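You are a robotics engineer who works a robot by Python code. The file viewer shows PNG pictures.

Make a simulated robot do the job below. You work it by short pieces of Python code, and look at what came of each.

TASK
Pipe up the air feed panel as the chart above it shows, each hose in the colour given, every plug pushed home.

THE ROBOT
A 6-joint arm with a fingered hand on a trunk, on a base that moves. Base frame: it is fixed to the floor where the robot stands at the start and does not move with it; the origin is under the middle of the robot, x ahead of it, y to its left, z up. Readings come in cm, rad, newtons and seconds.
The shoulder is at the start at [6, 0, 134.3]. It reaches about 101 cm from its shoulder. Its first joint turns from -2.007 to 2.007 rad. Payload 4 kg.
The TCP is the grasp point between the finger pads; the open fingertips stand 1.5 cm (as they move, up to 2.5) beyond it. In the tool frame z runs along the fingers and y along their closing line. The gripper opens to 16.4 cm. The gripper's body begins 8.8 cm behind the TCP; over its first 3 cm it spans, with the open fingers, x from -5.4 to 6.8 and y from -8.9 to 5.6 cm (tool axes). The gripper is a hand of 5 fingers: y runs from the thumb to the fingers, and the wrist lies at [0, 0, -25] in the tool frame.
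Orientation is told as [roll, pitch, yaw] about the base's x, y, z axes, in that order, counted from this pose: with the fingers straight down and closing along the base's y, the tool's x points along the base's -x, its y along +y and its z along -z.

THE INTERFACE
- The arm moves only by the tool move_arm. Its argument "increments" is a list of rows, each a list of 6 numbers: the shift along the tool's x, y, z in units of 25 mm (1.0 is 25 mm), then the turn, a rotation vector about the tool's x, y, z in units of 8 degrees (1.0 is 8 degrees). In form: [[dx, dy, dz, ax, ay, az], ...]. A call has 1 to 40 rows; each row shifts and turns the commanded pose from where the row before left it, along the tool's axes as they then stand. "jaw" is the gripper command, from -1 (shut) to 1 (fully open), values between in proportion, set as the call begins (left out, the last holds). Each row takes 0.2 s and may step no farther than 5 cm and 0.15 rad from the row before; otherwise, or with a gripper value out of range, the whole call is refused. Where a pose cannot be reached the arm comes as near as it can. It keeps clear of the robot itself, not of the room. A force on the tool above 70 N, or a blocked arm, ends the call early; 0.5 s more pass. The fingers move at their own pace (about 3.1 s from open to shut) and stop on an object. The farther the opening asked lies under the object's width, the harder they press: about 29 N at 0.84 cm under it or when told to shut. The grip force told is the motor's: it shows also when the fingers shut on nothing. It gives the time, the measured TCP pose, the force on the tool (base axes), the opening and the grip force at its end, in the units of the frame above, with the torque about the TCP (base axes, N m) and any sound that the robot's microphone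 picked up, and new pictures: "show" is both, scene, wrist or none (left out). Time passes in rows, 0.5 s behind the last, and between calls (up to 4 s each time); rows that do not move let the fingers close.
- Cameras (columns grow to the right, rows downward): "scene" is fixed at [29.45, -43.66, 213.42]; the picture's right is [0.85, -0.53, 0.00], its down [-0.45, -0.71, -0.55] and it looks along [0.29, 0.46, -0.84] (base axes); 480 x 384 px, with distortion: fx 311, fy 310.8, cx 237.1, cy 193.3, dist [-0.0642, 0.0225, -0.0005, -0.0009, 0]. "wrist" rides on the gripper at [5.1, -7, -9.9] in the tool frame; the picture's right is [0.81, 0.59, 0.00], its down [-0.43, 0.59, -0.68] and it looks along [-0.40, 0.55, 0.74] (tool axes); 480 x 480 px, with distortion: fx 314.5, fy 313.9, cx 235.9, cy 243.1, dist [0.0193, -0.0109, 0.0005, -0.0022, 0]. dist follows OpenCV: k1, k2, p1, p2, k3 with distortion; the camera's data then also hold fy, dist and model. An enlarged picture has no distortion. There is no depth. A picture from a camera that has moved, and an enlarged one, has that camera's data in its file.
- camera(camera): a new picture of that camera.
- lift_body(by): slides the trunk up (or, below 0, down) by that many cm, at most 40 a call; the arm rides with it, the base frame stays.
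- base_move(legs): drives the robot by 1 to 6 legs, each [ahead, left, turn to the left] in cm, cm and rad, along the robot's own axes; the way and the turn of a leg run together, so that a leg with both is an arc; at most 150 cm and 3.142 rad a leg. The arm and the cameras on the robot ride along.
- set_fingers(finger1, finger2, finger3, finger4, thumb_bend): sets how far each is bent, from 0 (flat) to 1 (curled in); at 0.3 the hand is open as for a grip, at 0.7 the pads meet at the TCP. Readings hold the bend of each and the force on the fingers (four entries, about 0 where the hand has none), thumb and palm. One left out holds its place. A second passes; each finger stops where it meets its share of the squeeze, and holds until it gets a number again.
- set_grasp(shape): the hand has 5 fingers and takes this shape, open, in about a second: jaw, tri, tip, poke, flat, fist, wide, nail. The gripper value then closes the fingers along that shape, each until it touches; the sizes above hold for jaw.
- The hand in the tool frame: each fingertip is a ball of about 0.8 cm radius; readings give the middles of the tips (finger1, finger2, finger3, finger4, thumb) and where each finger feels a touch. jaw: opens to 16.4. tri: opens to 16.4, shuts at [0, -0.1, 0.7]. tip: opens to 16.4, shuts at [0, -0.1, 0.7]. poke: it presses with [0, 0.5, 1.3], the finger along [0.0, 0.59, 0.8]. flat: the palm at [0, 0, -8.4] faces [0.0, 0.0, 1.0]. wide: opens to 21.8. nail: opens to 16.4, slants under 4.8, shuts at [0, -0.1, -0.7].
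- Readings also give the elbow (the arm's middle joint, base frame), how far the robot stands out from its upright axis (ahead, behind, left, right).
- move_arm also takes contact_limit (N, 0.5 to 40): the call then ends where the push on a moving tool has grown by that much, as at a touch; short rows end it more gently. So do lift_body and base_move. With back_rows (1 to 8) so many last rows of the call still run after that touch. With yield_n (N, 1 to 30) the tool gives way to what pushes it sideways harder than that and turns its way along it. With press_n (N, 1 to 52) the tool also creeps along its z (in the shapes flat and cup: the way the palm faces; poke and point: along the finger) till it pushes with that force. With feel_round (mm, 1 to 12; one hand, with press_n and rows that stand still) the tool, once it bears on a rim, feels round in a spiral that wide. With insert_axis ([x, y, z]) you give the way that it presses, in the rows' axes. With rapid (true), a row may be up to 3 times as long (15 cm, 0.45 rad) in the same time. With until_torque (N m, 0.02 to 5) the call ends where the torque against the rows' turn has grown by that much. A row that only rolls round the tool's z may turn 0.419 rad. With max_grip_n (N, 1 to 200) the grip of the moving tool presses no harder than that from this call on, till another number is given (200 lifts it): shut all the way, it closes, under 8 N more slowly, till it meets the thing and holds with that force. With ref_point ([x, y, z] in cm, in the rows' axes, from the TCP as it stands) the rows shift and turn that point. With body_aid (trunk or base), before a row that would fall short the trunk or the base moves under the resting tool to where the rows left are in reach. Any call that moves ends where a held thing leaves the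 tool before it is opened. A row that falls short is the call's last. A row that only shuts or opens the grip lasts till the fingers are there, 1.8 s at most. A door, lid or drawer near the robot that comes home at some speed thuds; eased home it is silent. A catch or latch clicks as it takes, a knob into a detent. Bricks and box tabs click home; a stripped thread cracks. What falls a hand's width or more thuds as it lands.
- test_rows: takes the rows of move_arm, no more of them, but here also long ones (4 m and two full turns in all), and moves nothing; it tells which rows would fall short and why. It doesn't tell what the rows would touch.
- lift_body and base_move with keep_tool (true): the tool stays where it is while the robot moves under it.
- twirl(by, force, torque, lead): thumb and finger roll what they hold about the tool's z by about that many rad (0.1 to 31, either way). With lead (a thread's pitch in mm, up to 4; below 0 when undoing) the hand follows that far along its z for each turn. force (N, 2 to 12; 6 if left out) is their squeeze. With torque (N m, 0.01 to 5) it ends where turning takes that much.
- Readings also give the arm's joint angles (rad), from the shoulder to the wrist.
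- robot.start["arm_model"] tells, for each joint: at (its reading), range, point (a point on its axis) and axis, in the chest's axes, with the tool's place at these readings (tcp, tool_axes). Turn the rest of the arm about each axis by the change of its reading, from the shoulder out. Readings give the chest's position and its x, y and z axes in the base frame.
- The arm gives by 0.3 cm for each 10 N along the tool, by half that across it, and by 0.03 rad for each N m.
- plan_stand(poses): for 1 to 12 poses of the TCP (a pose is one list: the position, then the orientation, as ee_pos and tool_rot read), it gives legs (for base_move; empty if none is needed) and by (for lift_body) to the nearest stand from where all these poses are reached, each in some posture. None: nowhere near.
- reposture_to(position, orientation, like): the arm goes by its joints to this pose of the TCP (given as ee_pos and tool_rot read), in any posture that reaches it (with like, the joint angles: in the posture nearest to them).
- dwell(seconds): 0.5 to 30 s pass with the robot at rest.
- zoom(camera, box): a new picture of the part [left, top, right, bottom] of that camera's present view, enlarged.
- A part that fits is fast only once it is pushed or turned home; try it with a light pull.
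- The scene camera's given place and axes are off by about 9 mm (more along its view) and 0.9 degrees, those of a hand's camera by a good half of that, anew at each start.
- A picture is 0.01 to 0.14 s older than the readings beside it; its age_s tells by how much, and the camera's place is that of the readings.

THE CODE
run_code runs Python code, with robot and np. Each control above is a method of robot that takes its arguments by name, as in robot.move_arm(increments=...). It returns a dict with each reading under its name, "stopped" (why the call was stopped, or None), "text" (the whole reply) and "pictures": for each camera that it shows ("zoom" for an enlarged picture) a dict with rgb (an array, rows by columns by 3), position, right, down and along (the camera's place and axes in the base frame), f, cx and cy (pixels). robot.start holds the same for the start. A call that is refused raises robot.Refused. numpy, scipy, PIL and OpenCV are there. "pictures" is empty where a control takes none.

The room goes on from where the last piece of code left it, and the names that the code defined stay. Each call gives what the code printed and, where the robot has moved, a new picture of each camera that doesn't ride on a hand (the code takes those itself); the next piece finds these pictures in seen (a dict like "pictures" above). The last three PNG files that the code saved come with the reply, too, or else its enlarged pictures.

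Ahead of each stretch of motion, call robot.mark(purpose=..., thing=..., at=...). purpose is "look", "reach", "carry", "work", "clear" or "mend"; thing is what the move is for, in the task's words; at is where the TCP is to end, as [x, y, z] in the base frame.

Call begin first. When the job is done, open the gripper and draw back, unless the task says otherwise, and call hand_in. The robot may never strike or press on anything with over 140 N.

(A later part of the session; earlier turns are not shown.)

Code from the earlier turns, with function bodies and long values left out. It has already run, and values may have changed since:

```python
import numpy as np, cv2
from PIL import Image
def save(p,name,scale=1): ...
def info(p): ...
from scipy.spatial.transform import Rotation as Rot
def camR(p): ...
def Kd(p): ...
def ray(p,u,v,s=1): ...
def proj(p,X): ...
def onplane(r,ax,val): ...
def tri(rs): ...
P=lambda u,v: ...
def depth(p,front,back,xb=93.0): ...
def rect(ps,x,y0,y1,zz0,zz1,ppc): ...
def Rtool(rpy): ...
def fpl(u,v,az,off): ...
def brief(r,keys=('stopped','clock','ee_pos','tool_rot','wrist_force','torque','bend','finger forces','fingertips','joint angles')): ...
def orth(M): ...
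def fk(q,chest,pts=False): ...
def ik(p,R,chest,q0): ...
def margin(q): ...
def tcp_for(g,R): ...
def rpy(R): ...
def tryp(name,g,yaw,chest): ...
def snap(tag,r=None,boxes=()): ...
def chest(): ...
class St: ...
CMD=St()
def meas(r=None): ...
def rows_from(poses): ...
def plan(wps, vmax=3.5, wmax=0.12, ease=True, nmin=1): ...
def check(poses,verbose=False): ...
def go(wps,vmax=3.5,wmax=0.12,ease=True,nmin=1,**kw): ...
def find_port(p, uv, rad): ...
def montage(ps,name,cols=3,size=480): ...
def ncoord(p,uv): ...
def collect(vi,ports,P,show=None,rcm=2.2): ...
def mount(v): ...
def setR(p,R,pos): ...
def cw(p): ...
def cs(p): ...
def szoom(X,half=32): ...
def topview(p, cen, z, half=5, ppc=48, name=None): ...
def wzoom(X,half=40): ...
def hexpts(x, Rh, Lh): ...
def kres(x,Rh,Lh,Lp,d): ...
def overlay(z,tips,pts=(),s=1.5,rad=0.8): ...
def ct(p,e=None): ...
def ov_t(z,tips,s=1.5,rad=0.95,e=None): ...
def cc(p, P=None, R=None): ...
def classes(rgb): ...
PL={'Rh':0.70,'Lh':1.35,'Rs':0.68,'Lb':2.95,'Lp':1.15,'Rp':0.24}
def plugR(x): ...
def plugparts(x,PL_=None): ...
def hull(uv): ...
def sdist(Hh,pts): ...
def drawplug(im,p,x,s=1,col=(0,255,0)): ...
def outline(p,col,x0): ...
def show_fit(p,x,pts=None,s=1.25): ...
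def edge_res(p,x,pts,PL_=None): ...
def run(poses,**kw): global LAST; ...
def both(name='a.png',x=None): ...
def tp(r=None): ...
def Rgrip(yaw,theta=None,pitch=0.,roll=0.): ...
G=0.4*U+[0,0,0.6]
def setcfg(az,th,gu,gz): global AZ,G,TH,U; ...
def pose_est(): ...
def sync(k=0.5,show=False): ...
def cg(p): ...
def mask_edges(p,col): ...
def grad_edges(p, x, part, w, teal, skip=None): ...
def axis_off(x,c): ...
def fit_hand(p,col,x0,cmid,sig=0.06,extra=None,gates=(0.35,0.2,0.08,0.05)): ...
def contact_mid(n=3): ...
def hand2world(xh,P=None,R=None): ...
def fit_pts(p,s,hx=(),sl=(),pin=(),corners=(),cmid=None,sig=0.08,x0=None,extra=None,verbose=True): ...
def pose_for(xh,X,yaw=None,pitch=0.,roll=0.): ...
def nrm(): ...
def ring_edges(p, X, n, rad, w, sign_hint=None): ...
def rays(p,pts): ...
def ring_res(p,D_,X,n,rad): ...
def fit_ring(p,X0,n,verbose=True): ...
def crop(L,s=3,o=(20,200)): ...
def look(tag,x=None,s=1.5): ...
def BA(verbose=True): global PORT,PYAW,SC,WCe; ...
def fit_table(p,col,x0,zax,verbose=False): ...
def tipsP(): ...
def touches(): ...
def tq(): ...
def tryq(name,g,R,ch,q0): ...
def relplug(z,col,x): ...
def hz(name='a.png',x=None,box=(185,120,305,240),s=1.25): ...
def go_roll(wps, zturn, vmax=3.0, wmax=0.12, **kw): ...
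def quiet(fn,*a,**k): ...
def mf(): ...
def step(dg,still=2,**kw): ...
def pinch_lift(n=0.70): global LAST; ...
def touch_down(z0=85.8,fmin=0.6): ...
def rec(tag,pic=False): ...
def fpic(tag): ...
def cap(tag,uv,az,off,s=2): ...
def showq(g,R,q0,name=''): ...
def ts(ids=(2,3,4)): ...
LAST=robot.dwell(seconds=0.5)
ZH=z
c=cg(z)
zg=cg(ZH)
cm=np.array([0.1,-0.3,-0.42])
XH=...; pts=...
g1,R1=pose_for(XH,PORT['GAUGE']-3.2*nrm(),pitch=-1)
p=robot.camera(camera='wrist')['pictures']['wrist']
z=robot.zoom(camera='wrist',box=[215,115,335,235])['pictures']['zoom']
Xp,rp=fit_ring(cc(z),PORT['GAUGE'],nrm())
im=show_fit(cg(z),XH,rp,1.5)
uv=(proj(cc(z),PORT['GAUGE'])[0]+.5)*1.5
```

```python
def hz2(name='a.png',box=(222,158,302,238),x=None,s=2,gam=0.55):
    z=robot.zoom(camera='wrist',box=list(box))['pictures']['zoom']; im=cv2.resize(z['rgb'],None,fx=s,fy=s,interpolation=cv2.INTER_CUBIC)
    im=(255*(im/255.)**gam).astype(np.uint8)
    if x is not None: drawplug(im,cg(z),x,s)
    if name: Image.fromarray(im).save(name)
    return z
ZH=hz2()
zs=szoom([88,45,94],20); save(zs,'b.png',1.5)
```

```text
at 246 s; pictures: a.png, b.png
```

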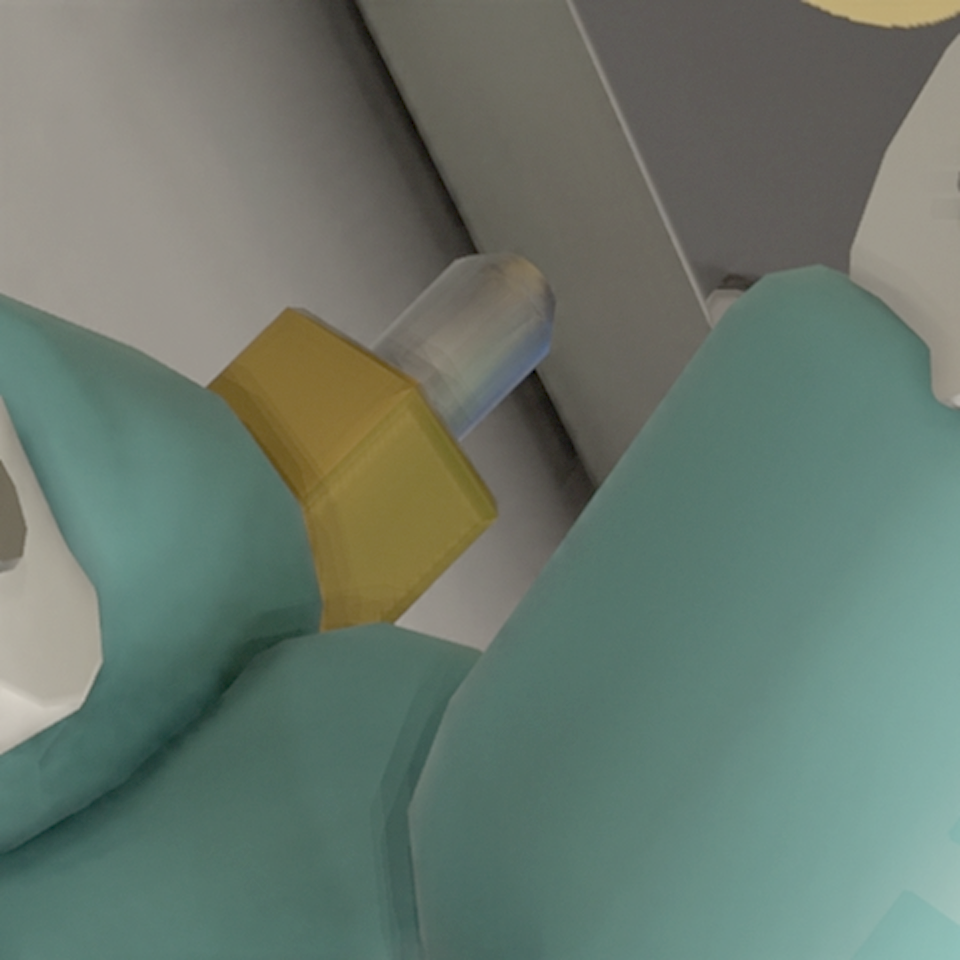

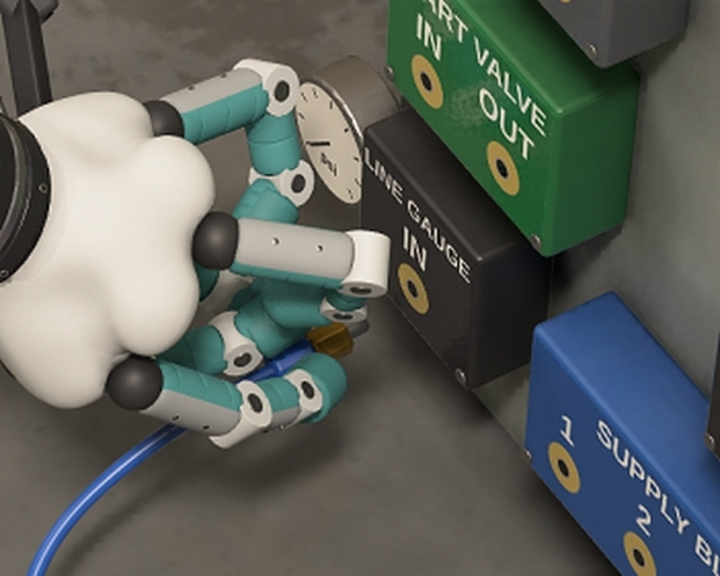

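```python
zg=cg(ZH); cm=np.array([0.1,0.0,-0.24])
xh,pts=fit_pts(zg,2,corners=[(291,309),(416,383),(497,513)],hx=[(208,386),(392,623),(355,345),(460,447)],pin=[(372,349),(415,303),(456,259),(505,253),(540,270),(555,300),(548,348),(505,392),(459,440)],cmid=cm,sig=0.08,x0=XH)
XH=xh.copy()
def scene_check(Xp,xh,name='b.png',half=14,s=2.5,depths=(0,)):
    zs=szoom(Xp-1.5*nrm(),half); Xs,rp=fit_ring(zs,Xp,nrm(),False) if False else (None,None)
    uv=proj(zs,Xp)[0]; b=find_port(zs,uv,2.0*zs['f']/((Xp-zs['position'])@zs['along']))
    if b is not None: zs['cx']+=b[2][0]-uv[0]; zs['cy']+=b[2][1]-uv[1]; print('scene offset px',(b[2]-uv).round(1),'whole',b[3])
    im=cv2.resize(zs['rgb'],None,fx=s,fy=s,interpolation=cv2.INTER_CUBIC); im=(255*(im/255.)**0.7).astype(np.uint8)
    cam=cg(ZH)['position']
    for dd,col in zip(depths,((0,255,0),(255,0,255),(0,255,255))):
        y=xh.copy(); y[:3]+=dd*(y[:3]-cam)/np.linalg.norm(y[:3]-cam); drawplug(im,zs,hand2world(y),s,col)
    Image.fromarray(im).save(name); return zs
zs=scene_check(Xp,XH)
Image.fromarray(show_fit(zg,XH,pts,1.5)).save('a.png')
```

```text
cost 7.0 [ 1.866  0.208 -0.109] [ 6.3  5.2 46.1] sd [0.01  0.013 0.012] [0.6 0.5 1. ] off [-0.002 -0.012  0.032]
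scene offset px [2.4 4.8] whole True
at 246 s; pictures: b.png, a.png
```

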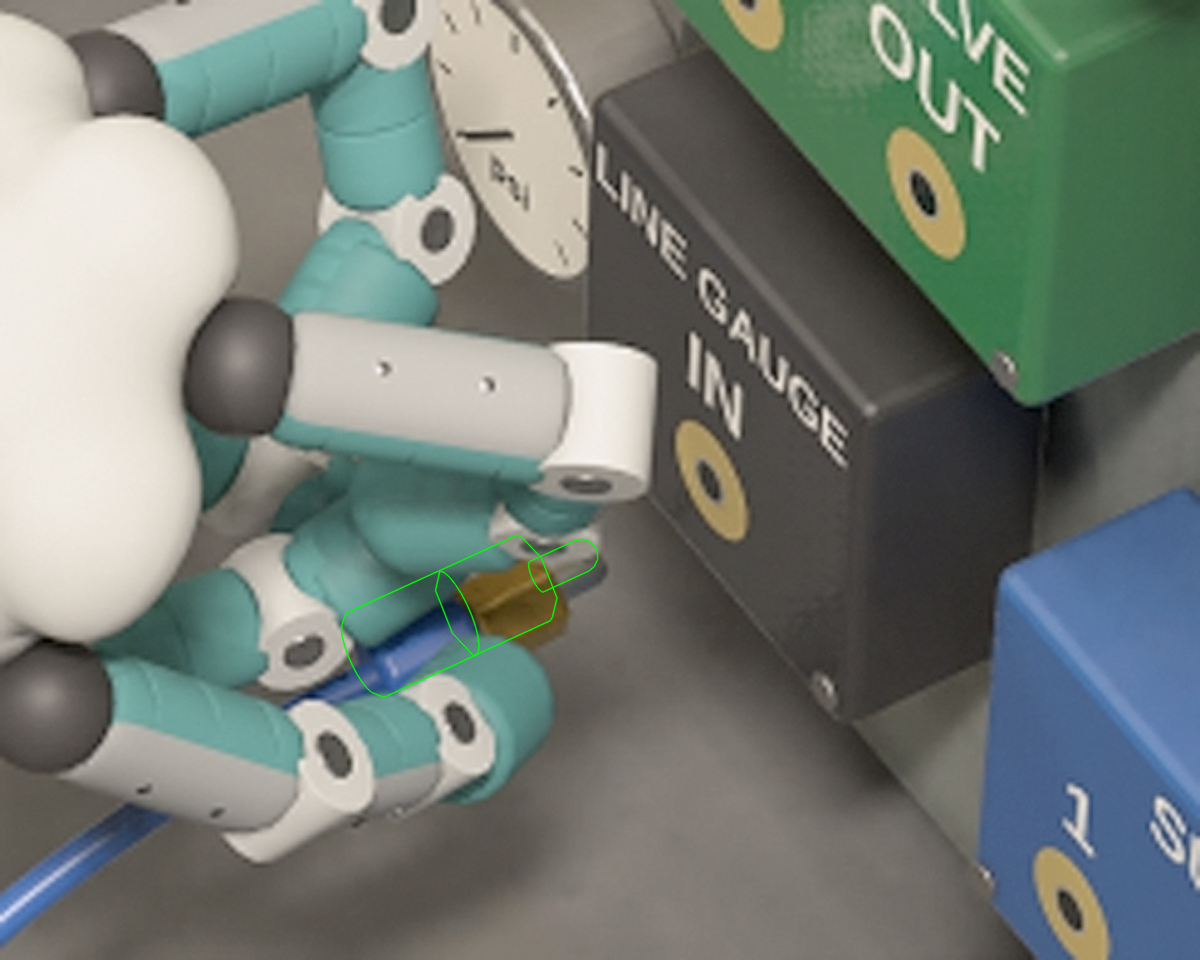

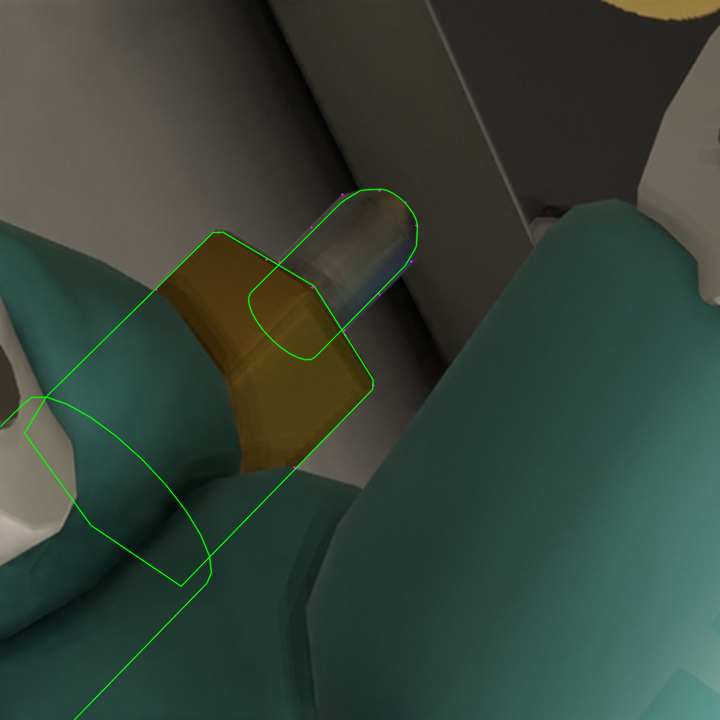

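```python
cam=cg(ZH)['position']; XH[:3]+=0.3*(XH[:3]-cam)/np.linalg.norm(XH[:3]-cam); print(XH[:3])
PITCH=-3.
def aim(Xp,gap,pitch=None,xh=None,roll=0.):
    # pose with the pin's end on the port's axis, gap cm before the face
    pitch=PITCH if pitch is None else pitch; xh=XH if xh is None else xh
    a=Rot.from_euler('xyz',[0,-pitch,PYAW],degrees=True).apply([1,0,0])
    return pose_for(xh,Xp-(gap+0.2)*nrm()-0.8*a,pitch=pitch,roll=roll)
g1,R1=aim(Xp,0.4)
go([(g1,R1)],vmax=0.8,ease=False); rec('near')
ZH=hz2(None,(222,148,312,238)); Xq,rp=fit_ring(cc(ZH),Xp,nrm()); print(Xq-Xp)
im=show_fit(cg(ZH),XH,rp,2); uv=(proj(cc(ZH),Xp)[0]+.5)*2; cv2.drawMarker(im,(int(uv[0]),int(uv[1])),(255,0,0),0,14)
Image.fromarray((255*(im/255.)**0.6).astype(np.uint8)).save('a.png'); zs=scene_check(Xp,XH)
```

```text
[ 2.023  0.042 -0.304]
rows 3 margin 55 deg, max dq 0.10, min|q5| 19, end q [-16.  77.  79.  48. -19.  42.]
t 247.2 g [86.723 45.42  94.21 ] dp [-0.069  0.134 -0.039] dr [ 0.04  0.27 -0.35] F [0.1, 0.9, 0.3]
  > touch: [-, -, [-0.6, 0.74, 0.95], -, [-0.37, -0.52, 0.71]]
near t247.2 z 94.25 Fz 0.3 gf 2.9    f3 [ 0.36 -1.41 -0.1 ] b0.65 F2.8 [ 0.28 -0.89 -0.22] | f4 [-0.32 -0.11  1.83] b0.80 F0.1  | th [-0.21  0.7   0.33] b0.68 F3.3 [-0.02  0.38 -0.18]
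ring [90.203 44.959 93.489] n 54 med res 0.59 sd [0.012 0.015 0.02 ]
[ 0.056 -0.186 -0.129]
at 247 s; pictures: scene, a.png, b.png
```

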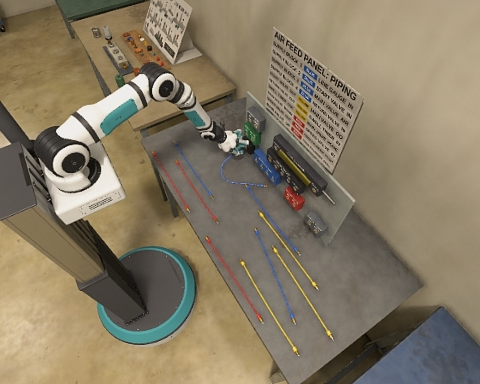

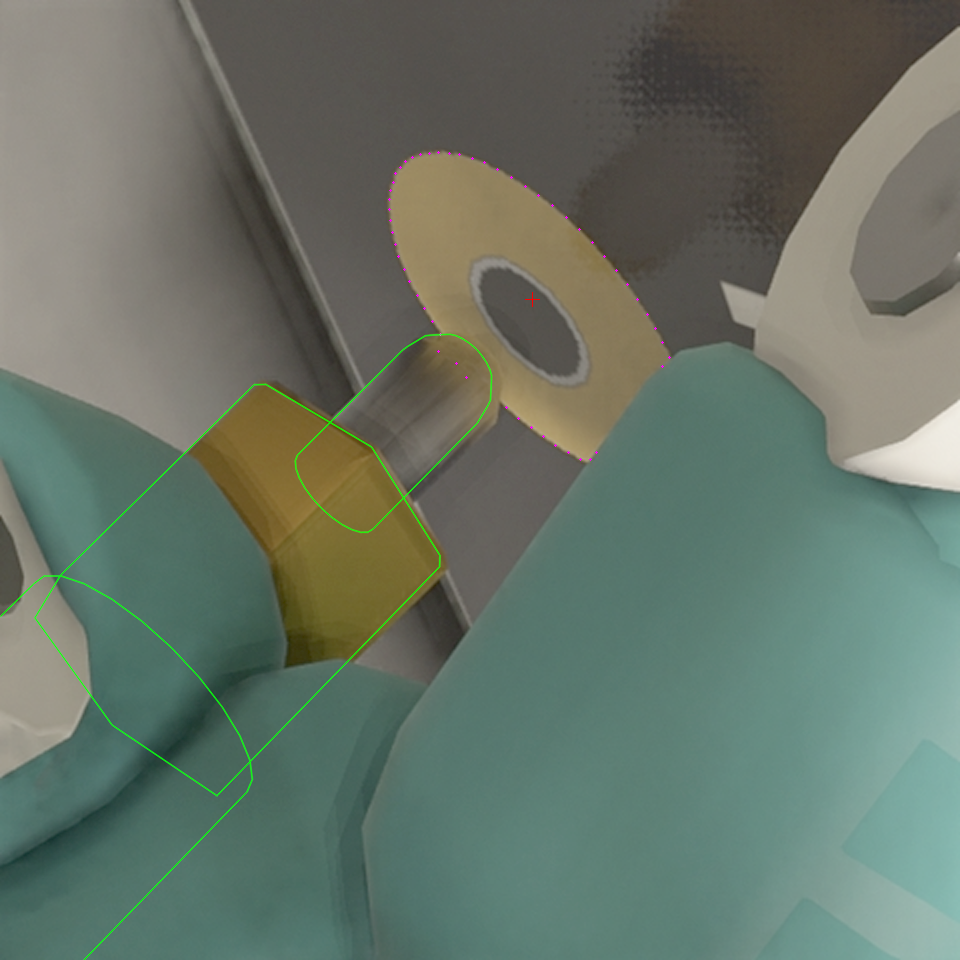

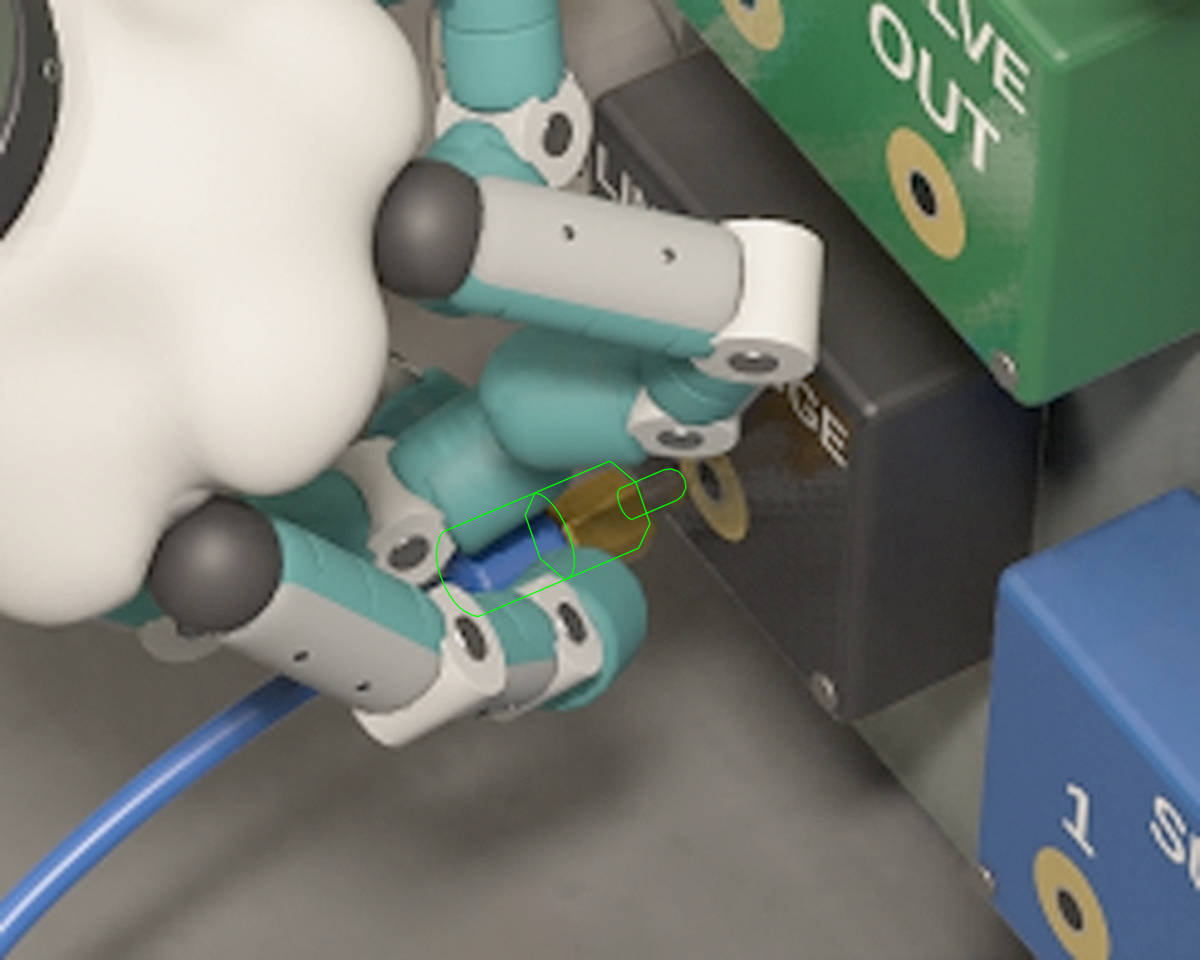

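```python
co=cc(ZH)['position']; Xp=co+(Xq-co)/np.linalg.norm(Xq-co)*np.linalg.norm(Xp-co); print(Xp)
XH[:3]+=0.05*(XH[:3]-cam)/np.linalg.norm(XH[:3]-cam)+np.array([0.03,0,0.02])
g1,R1=aim(Xp,-1.0)
robot.mark(purpose='work',thing='blue hose plug into LINE GAUGE IN',at=list(map(float,tcp_for(g1,R1))))
def push_to(gap,pitch=None,**kw):
    g,R=aim(Xp,gap,pitch); quiet(run,[(tcp_for(g,R),R)]*3,**kw); f=mf()
    extra=[l for l in LAST['text'].split('\n') if any(w in l for w in ('sound','click','microphone','heard'))]
    print('gap %.2f F'%gap,f.round(1),'ff',LAST['finger forces'][:5],LAST['stopped'] or '',extra); return f
for gap in (0.15,-0.05,-0.25,-0.45,-0.65):
    f=push_to(gap)
    if LAST['stopped'] or f[0]<-2.0: break
ts(); ZH=hz2('a.png',(222,148,312,238),XH); zs=scene_check(Xp,XH)
```

```text
[90.106 45.089 93.64 ]
gap 0.15 F [ 0.  -0.5 -0.2] ff [0.0, 0.0, 2.6, 0.1, 3.5]  []
gap -0.05 F [-0.1  0.7 -0.1] ff [0.1, 0.0, 2.7, 0.0, 3.4]  []
gap -0.25 F [-0.   0.  -0.7] ff [0.1, 0.0, 2.7, 0.0, 3.4]  []
gap -0.45 F [-1.9  0.1 -0.3] ff [0.0, 0.0, 3.1, 0.0, 3.8]  []
gap -0.65 F [-1.6  0.4 -0.2] ff [0.0, 0.0, 3.1, 0.0, 3.7]  []
   f3 [ 0.33 -1.59 -0.26] b0.65 F3.1 [ 0.24 -1.03 -0.33] | f4 [-0.32 -0.11  1.83] b0.80 F0.0  | th [-0.21  0.7   0.33] b0.68 F3.7 [-0.01  0.35 -0.27]
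at 251 s; pictures: scene, a.png, b.png
```

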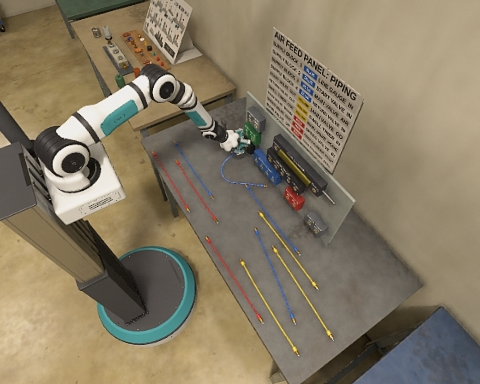

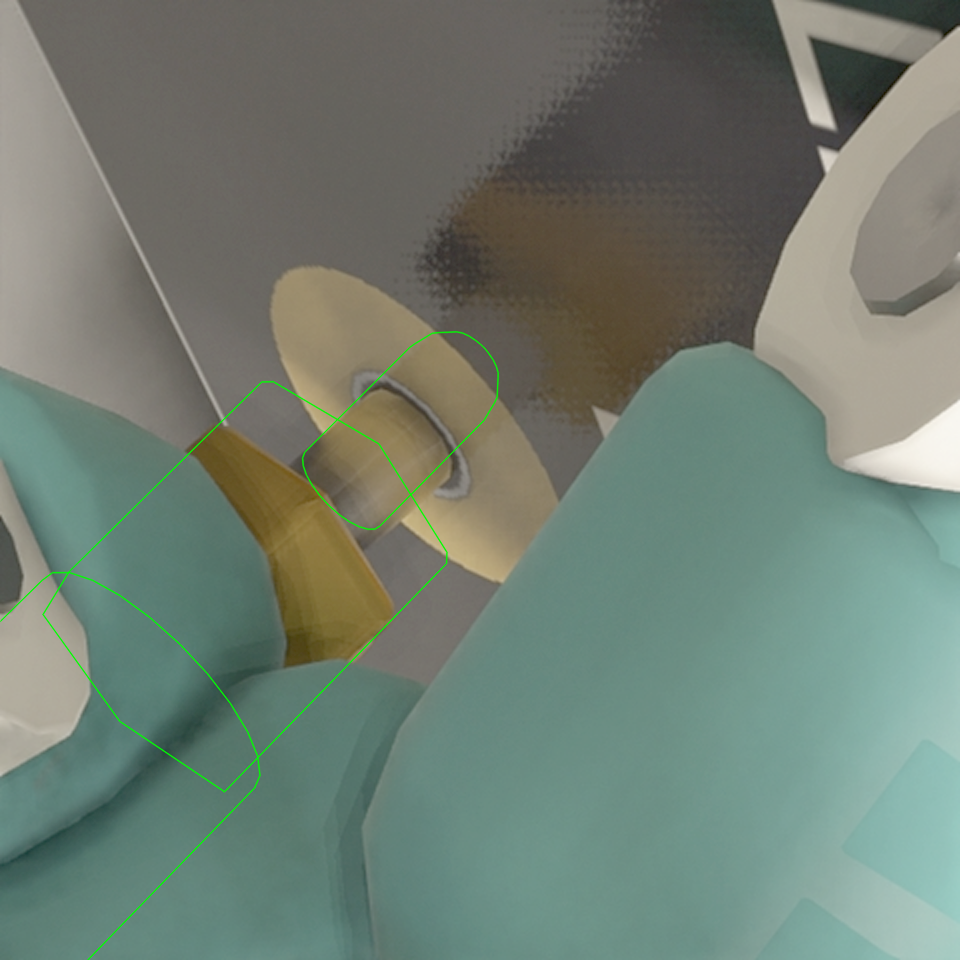

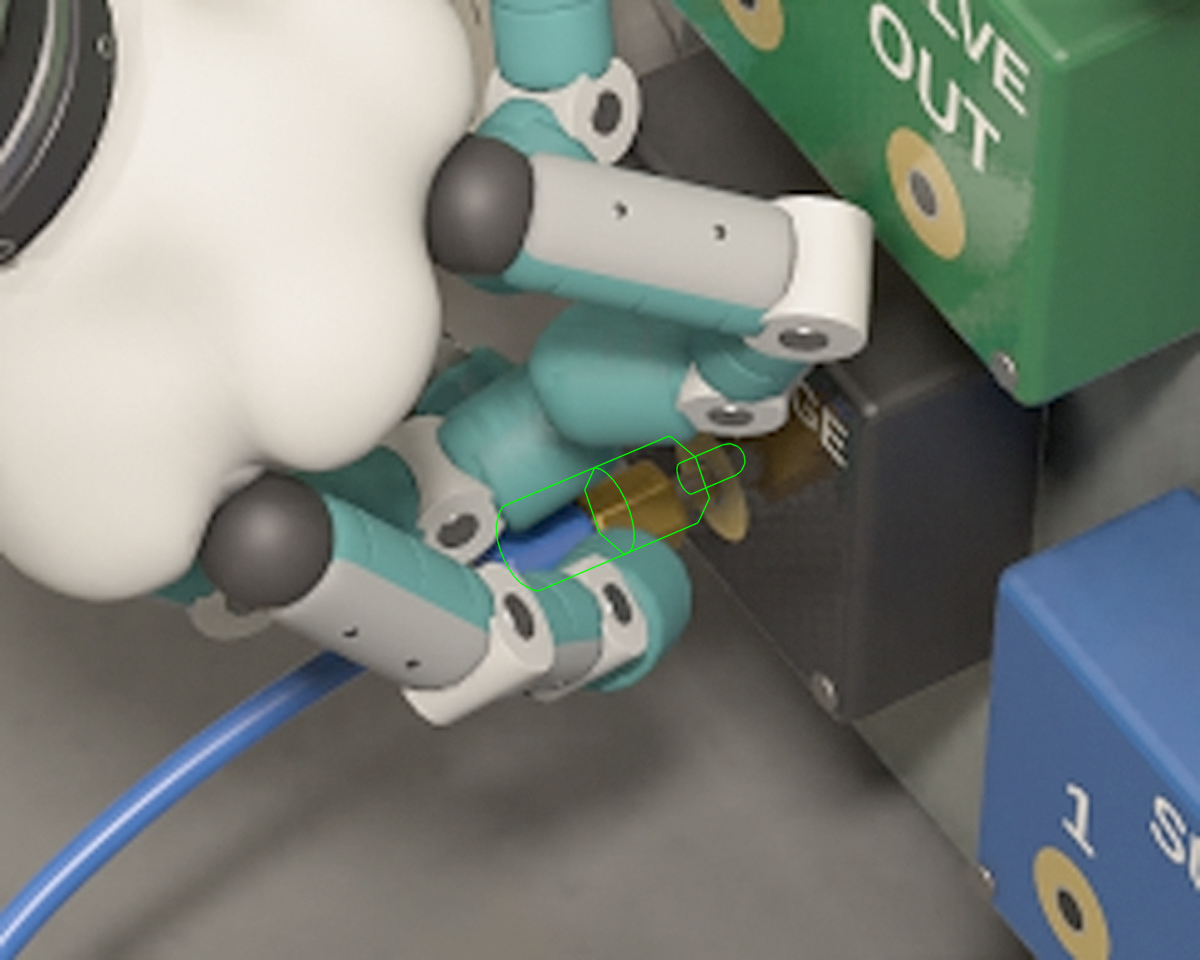

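```python
def tilt(dth,dg=(0,0,0),P=(0.05,-0.15,-0.47),n=3,still=1,**kw):
    Rw=CMD.R@Rgrip(0).T; Pw=CMD.p+CMD.R@G+Rw@np.array(P); ax=np.cross([0,0,1],nrm()); poses=[]
    for s in np.linspace(0,1,n+1)[1:]:
        D=Rot.from_rotvec(-np.radians(dth)*s*ax).as_matrix(); poses.append((Pw+D@(CMD.p-Pw)+s*np.array(dg,float),D@CMD.R))
    if quiet(check,poses)<0.02: raise RuntimeError('margin')
    quiet(run,poses+[poses[-1]]*still,**kw); f=mf()
    extra=[l for l in LAST['text'].split('\n') if any(w in l for w in ('sound','click','microphone','heard'))]
    print('th_w %.1f gx %.2f F'%(np.degrees(np.arccos(-CMD.R[2,2])),(Xp-CMD.p-CMD.R@G)@nrm()),f.round(1),'ff',LAST['finger forces'][:5],LAST['stopped'] or '',extra); return f
print(np.degrees(np.arccos(-CMD.R[2,2])))
tilt(10,(0,0,-0.1),n=4,still=2); ts()
ZH=hz2('a.png',(222,148,312,238),XH); zs=scene_check(Xp,XH)
```

```text
38.809486624769676
th_w 48.7 gx 2.43 F [-0.8  0.3 -0.8] ff [0.1, 0.0, 2.7, 0.0, 3.7]  []
   f3 [ 0.33 -1.59 -0.26] b0.65 F2.7 [ 0.2  -0.96 -0.32] | f4 [-0.32 -0.11  1.83] b0.80 F0.0  | th [-0.21  0.7   0.33] b0.68 F3.7 [-0.    0.35 -0.24]
at 252 s; pictures: scene, a.png, b.png
```

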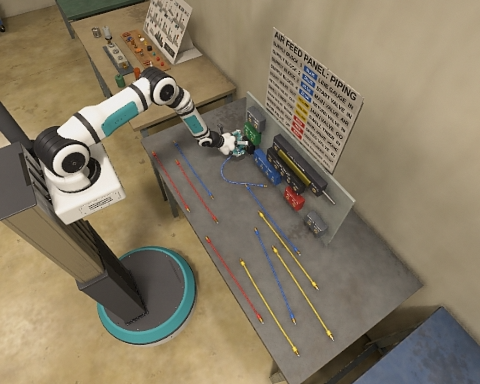

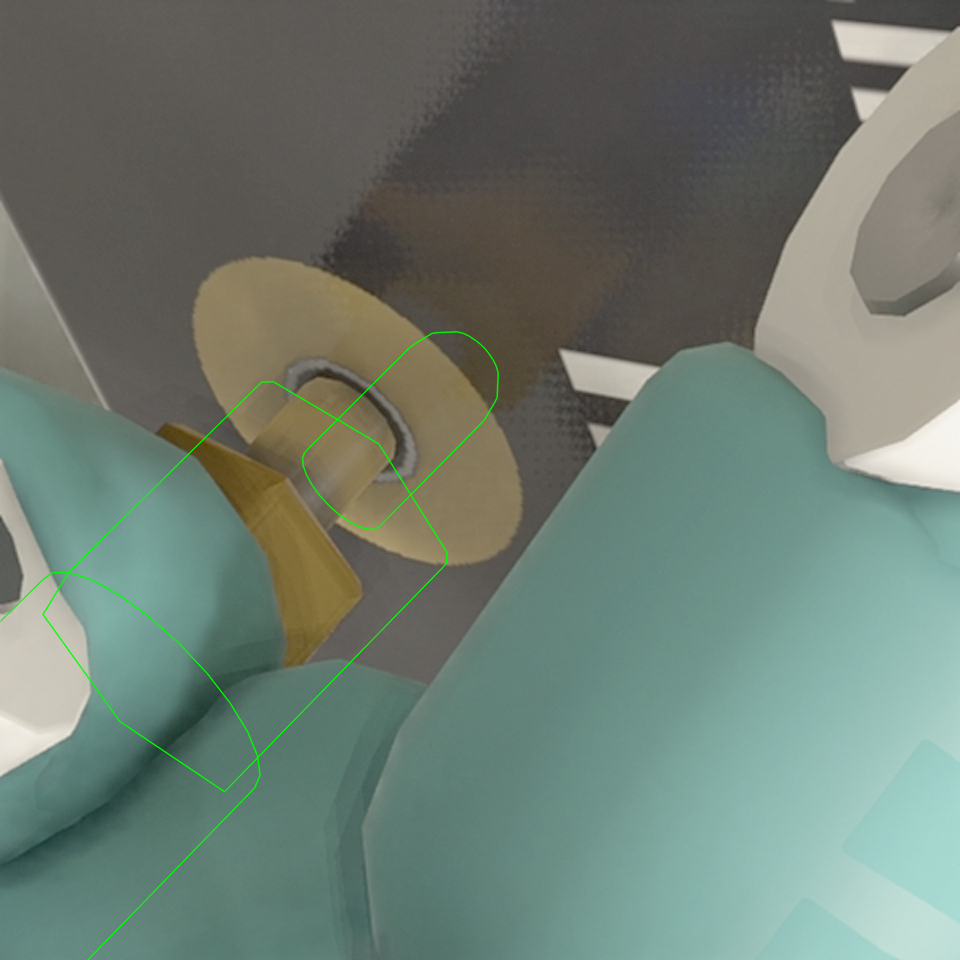

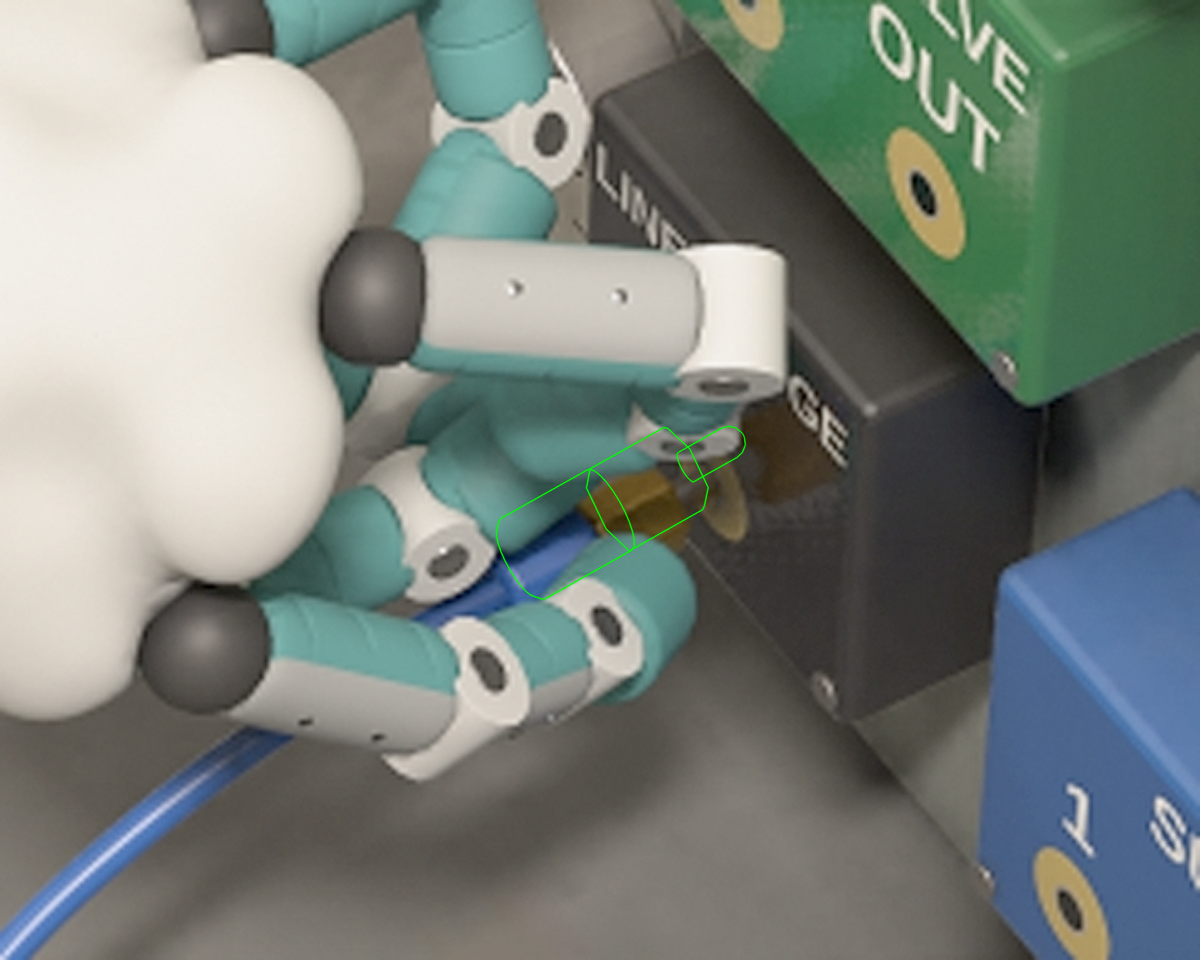

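```python
def fwd(d,dg=(0,0,0),still=2,**kw): return tilt(0,d*nrm()+np.array(dg,float),n=1,still=still,**kw)
for i in range(4):
    f=fwd(0.15)
    if LAST['stopped'] or f[0]<-5: break
ts(); ZH=hz2('a.png',(210,148,300,238)); zs=scene_check(Xp,XH,depths=())
```

```text
th_w 48.7 gx 2.28 F [-1.6 -0.4 -0.9] ff [0.0, 0.0, 2.8, 0.1, 3.5]  []
th_w 48.6 gx 2.17 F [-0.3 -0.2  0.2] ff [0.0, 0.0, 0.0, 0.0, 0.0] stopped in row 3: the held thing left the tool; the commanded pose is now the measured one []
   f3 [ 0.21 -1.14  0.04] b0.68 F0.0  | f4 [-0.32 -0.11  1.83] b0.80 F0.0  | th [-0.03  1.12  0.07] b0.70 F0.0
at 254 s; pictures: scene, a.png, b.png
```

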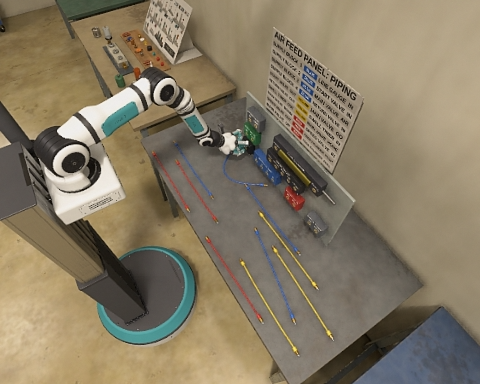

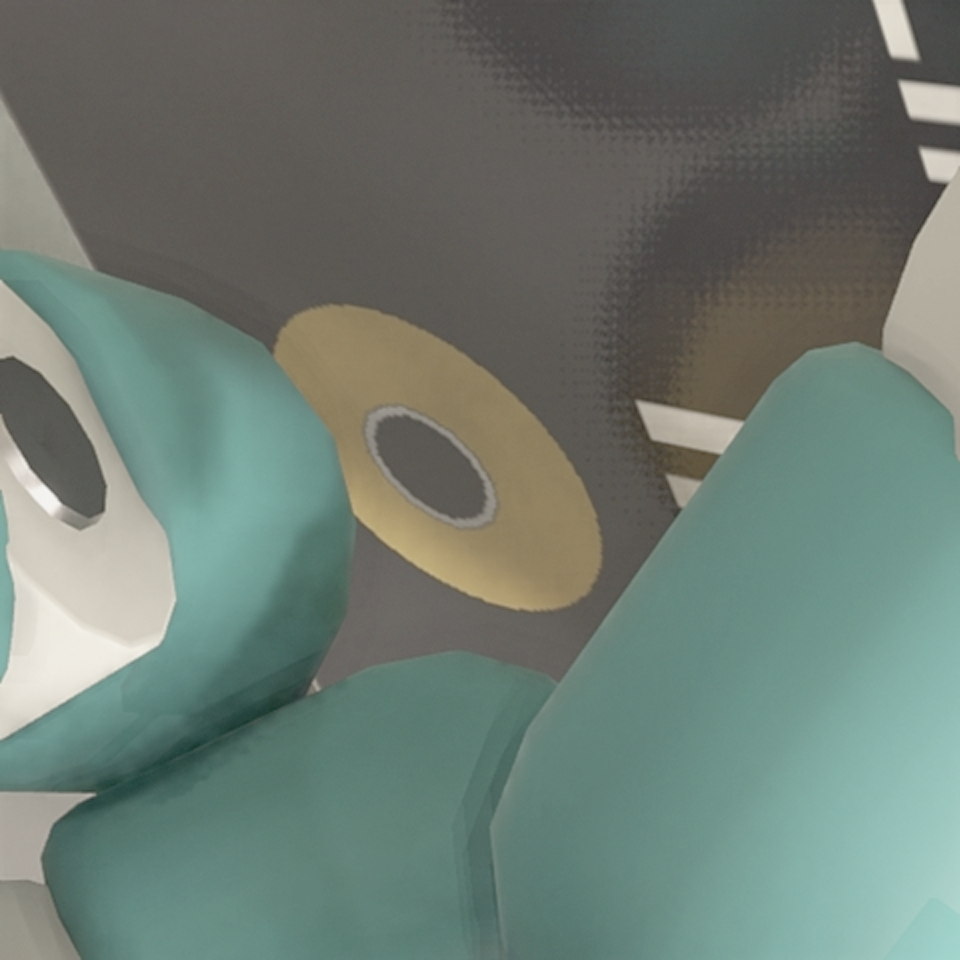

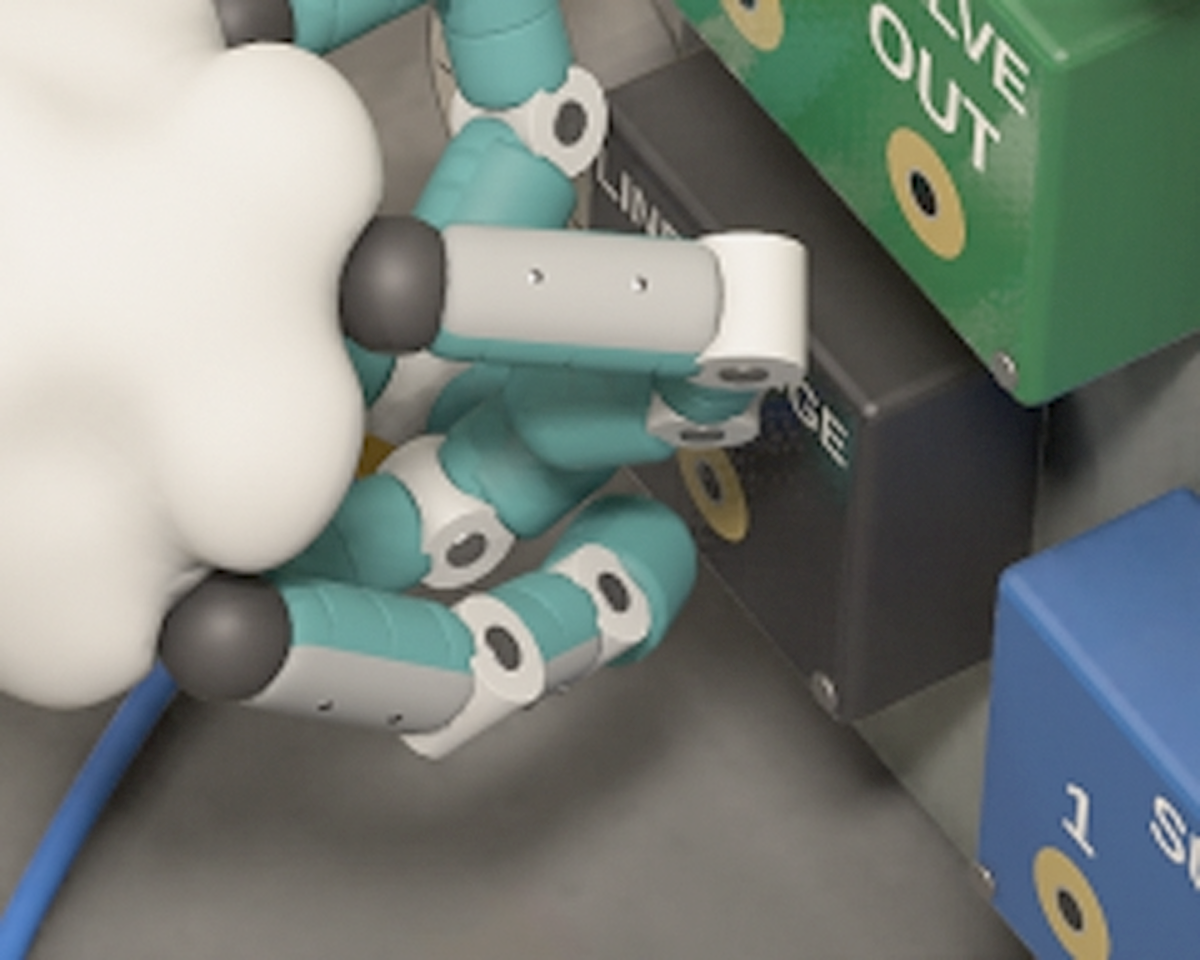

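```python
S1=robot.camera(camera='scene')['pictures']['scene']
def faceview(y0,y1,z0,z1,ppc=12,dx=0.):
    ys=np.arange(y1,y0,-1/ppc); zz=np.arange(z1,z0,-1/ppc); Y,Z=np.meshgrid(ys,zz); X=90.4-0.012*(Y-20)+dx
    P=np.stack([X,Y,Z],-1).reshape(-1,3); uv=proj(cs(S1),P); b=[int(uv[:,0].min()),int(uv[:,1].min()),int(uv[:,0].max())+1,int(uv[:,1].max())+1]
    z=cs(robot.zoom(camera='scene',box=b)['pictures']['zoom']); uv=proj(z,P).astype(np.float32).reshape(Y.shape+(2,))
    im=cv2.remap(z['rgb'],uv[...,0],uv[...,1],cv2.INTER_CUBIC)
    for y in range(int(np.ceil(y0/5))*5,int(y1)+1,5):
        u=int((y1-y)*ppc); cv2.line(im,(u,0),(u,8),(255,0,0),1); cv2.putText(im,str(y),(u-8,20),0,0.4,(255,0,0),1)
    for z_ in range(int(np.ceil(z0/5))*5,int(z1)+1,5):
        v=int((z1-z_)*ppc); cv2.line(im,(0,v),(8,v),(255,0,0),1); cv2.putText(im,str(z_),(10,v+4),0,0.4,(255,0,0),1)
    return im
Image.fromarray(faceview(15,58,86,126,24)).save('a.png'); Image.fromarray(faceview(-25,20,86,126,24)).save('b.png')
```

```text
at 254 s; pictures: a.png, b.png
```

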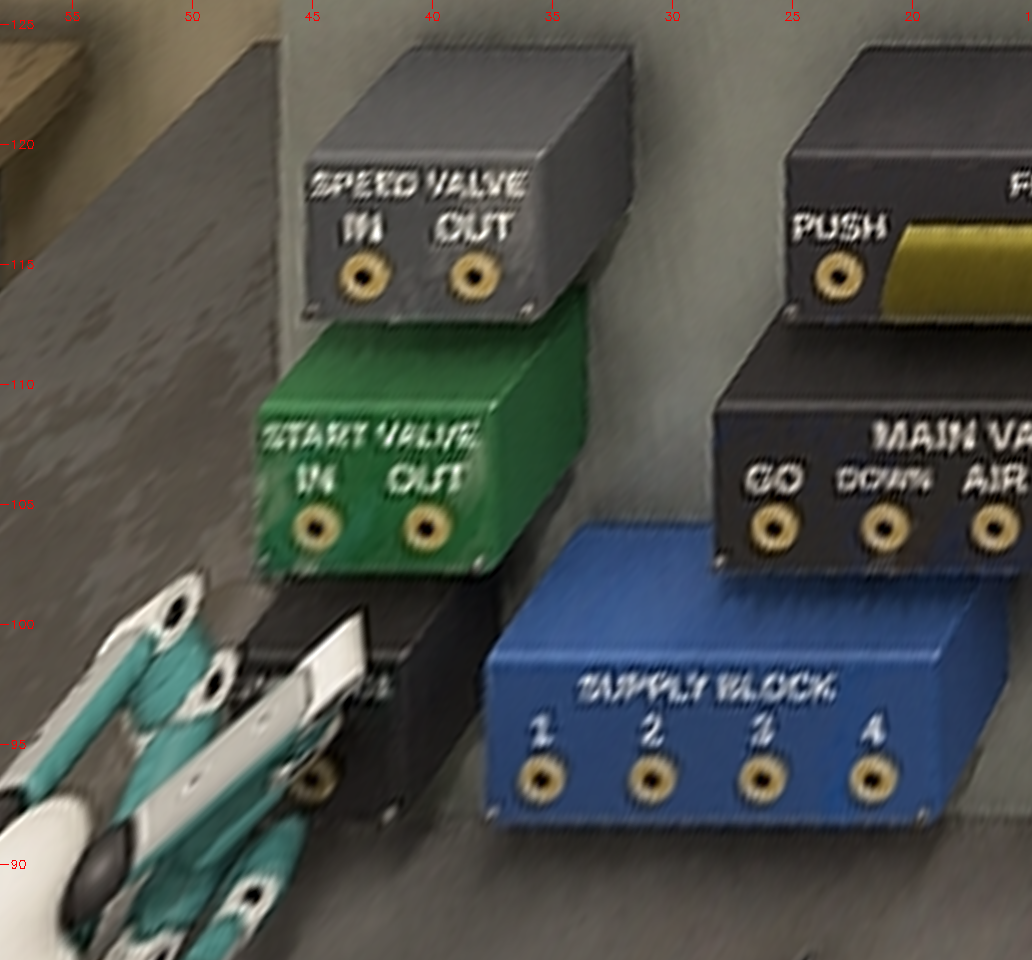

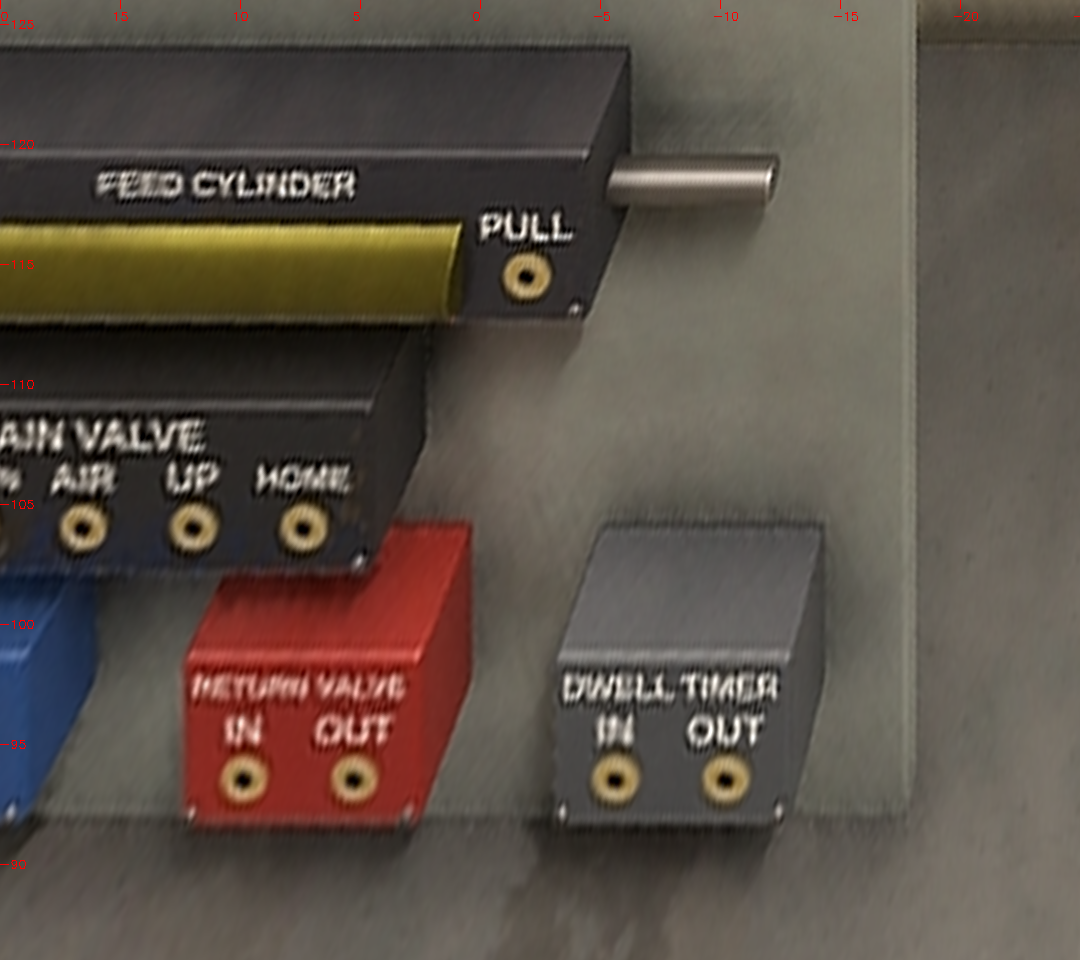

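```python
WALL={'SPEED':(45.3,35.6,114.5),'START':(47.3,37.6,104.02),'GAUGE':(48.5,41.4,93.54),'SUPPLY':(37.8,19.0,93.54),'MAIN':(28.2,4.7,104.02),'CYL':(25.3,-4.5,114.5),'RETURN':(12.3,2.6,93.54),'DWELL':(-3.2,-12.9,93.54)}
p=robot.camera(camera='wrist')['pictures']['wrist']; save(p,'w.png',1.5)
zs=szoom([78,42,86],50); topview(zs,[77,42],85.6,half=17,ppc=26,name='a.png'); print(LAST['joint angles'])
print(robot.start['arm_model']['range'])
```

```text
[-0.286, 1.396, 0.0, 1.393, 0.576, -0.534, 1.011]
[[-1.95477, 1.95477], [-0.31416, 2.70526], [0.0, 0.0], [0.03491, 2.56563], [-2.86234, 2.86234], [-1.41372, 1.41372], [-3.00197, 3.00197]]
at 254 s; pictures: w.png, a.png
```

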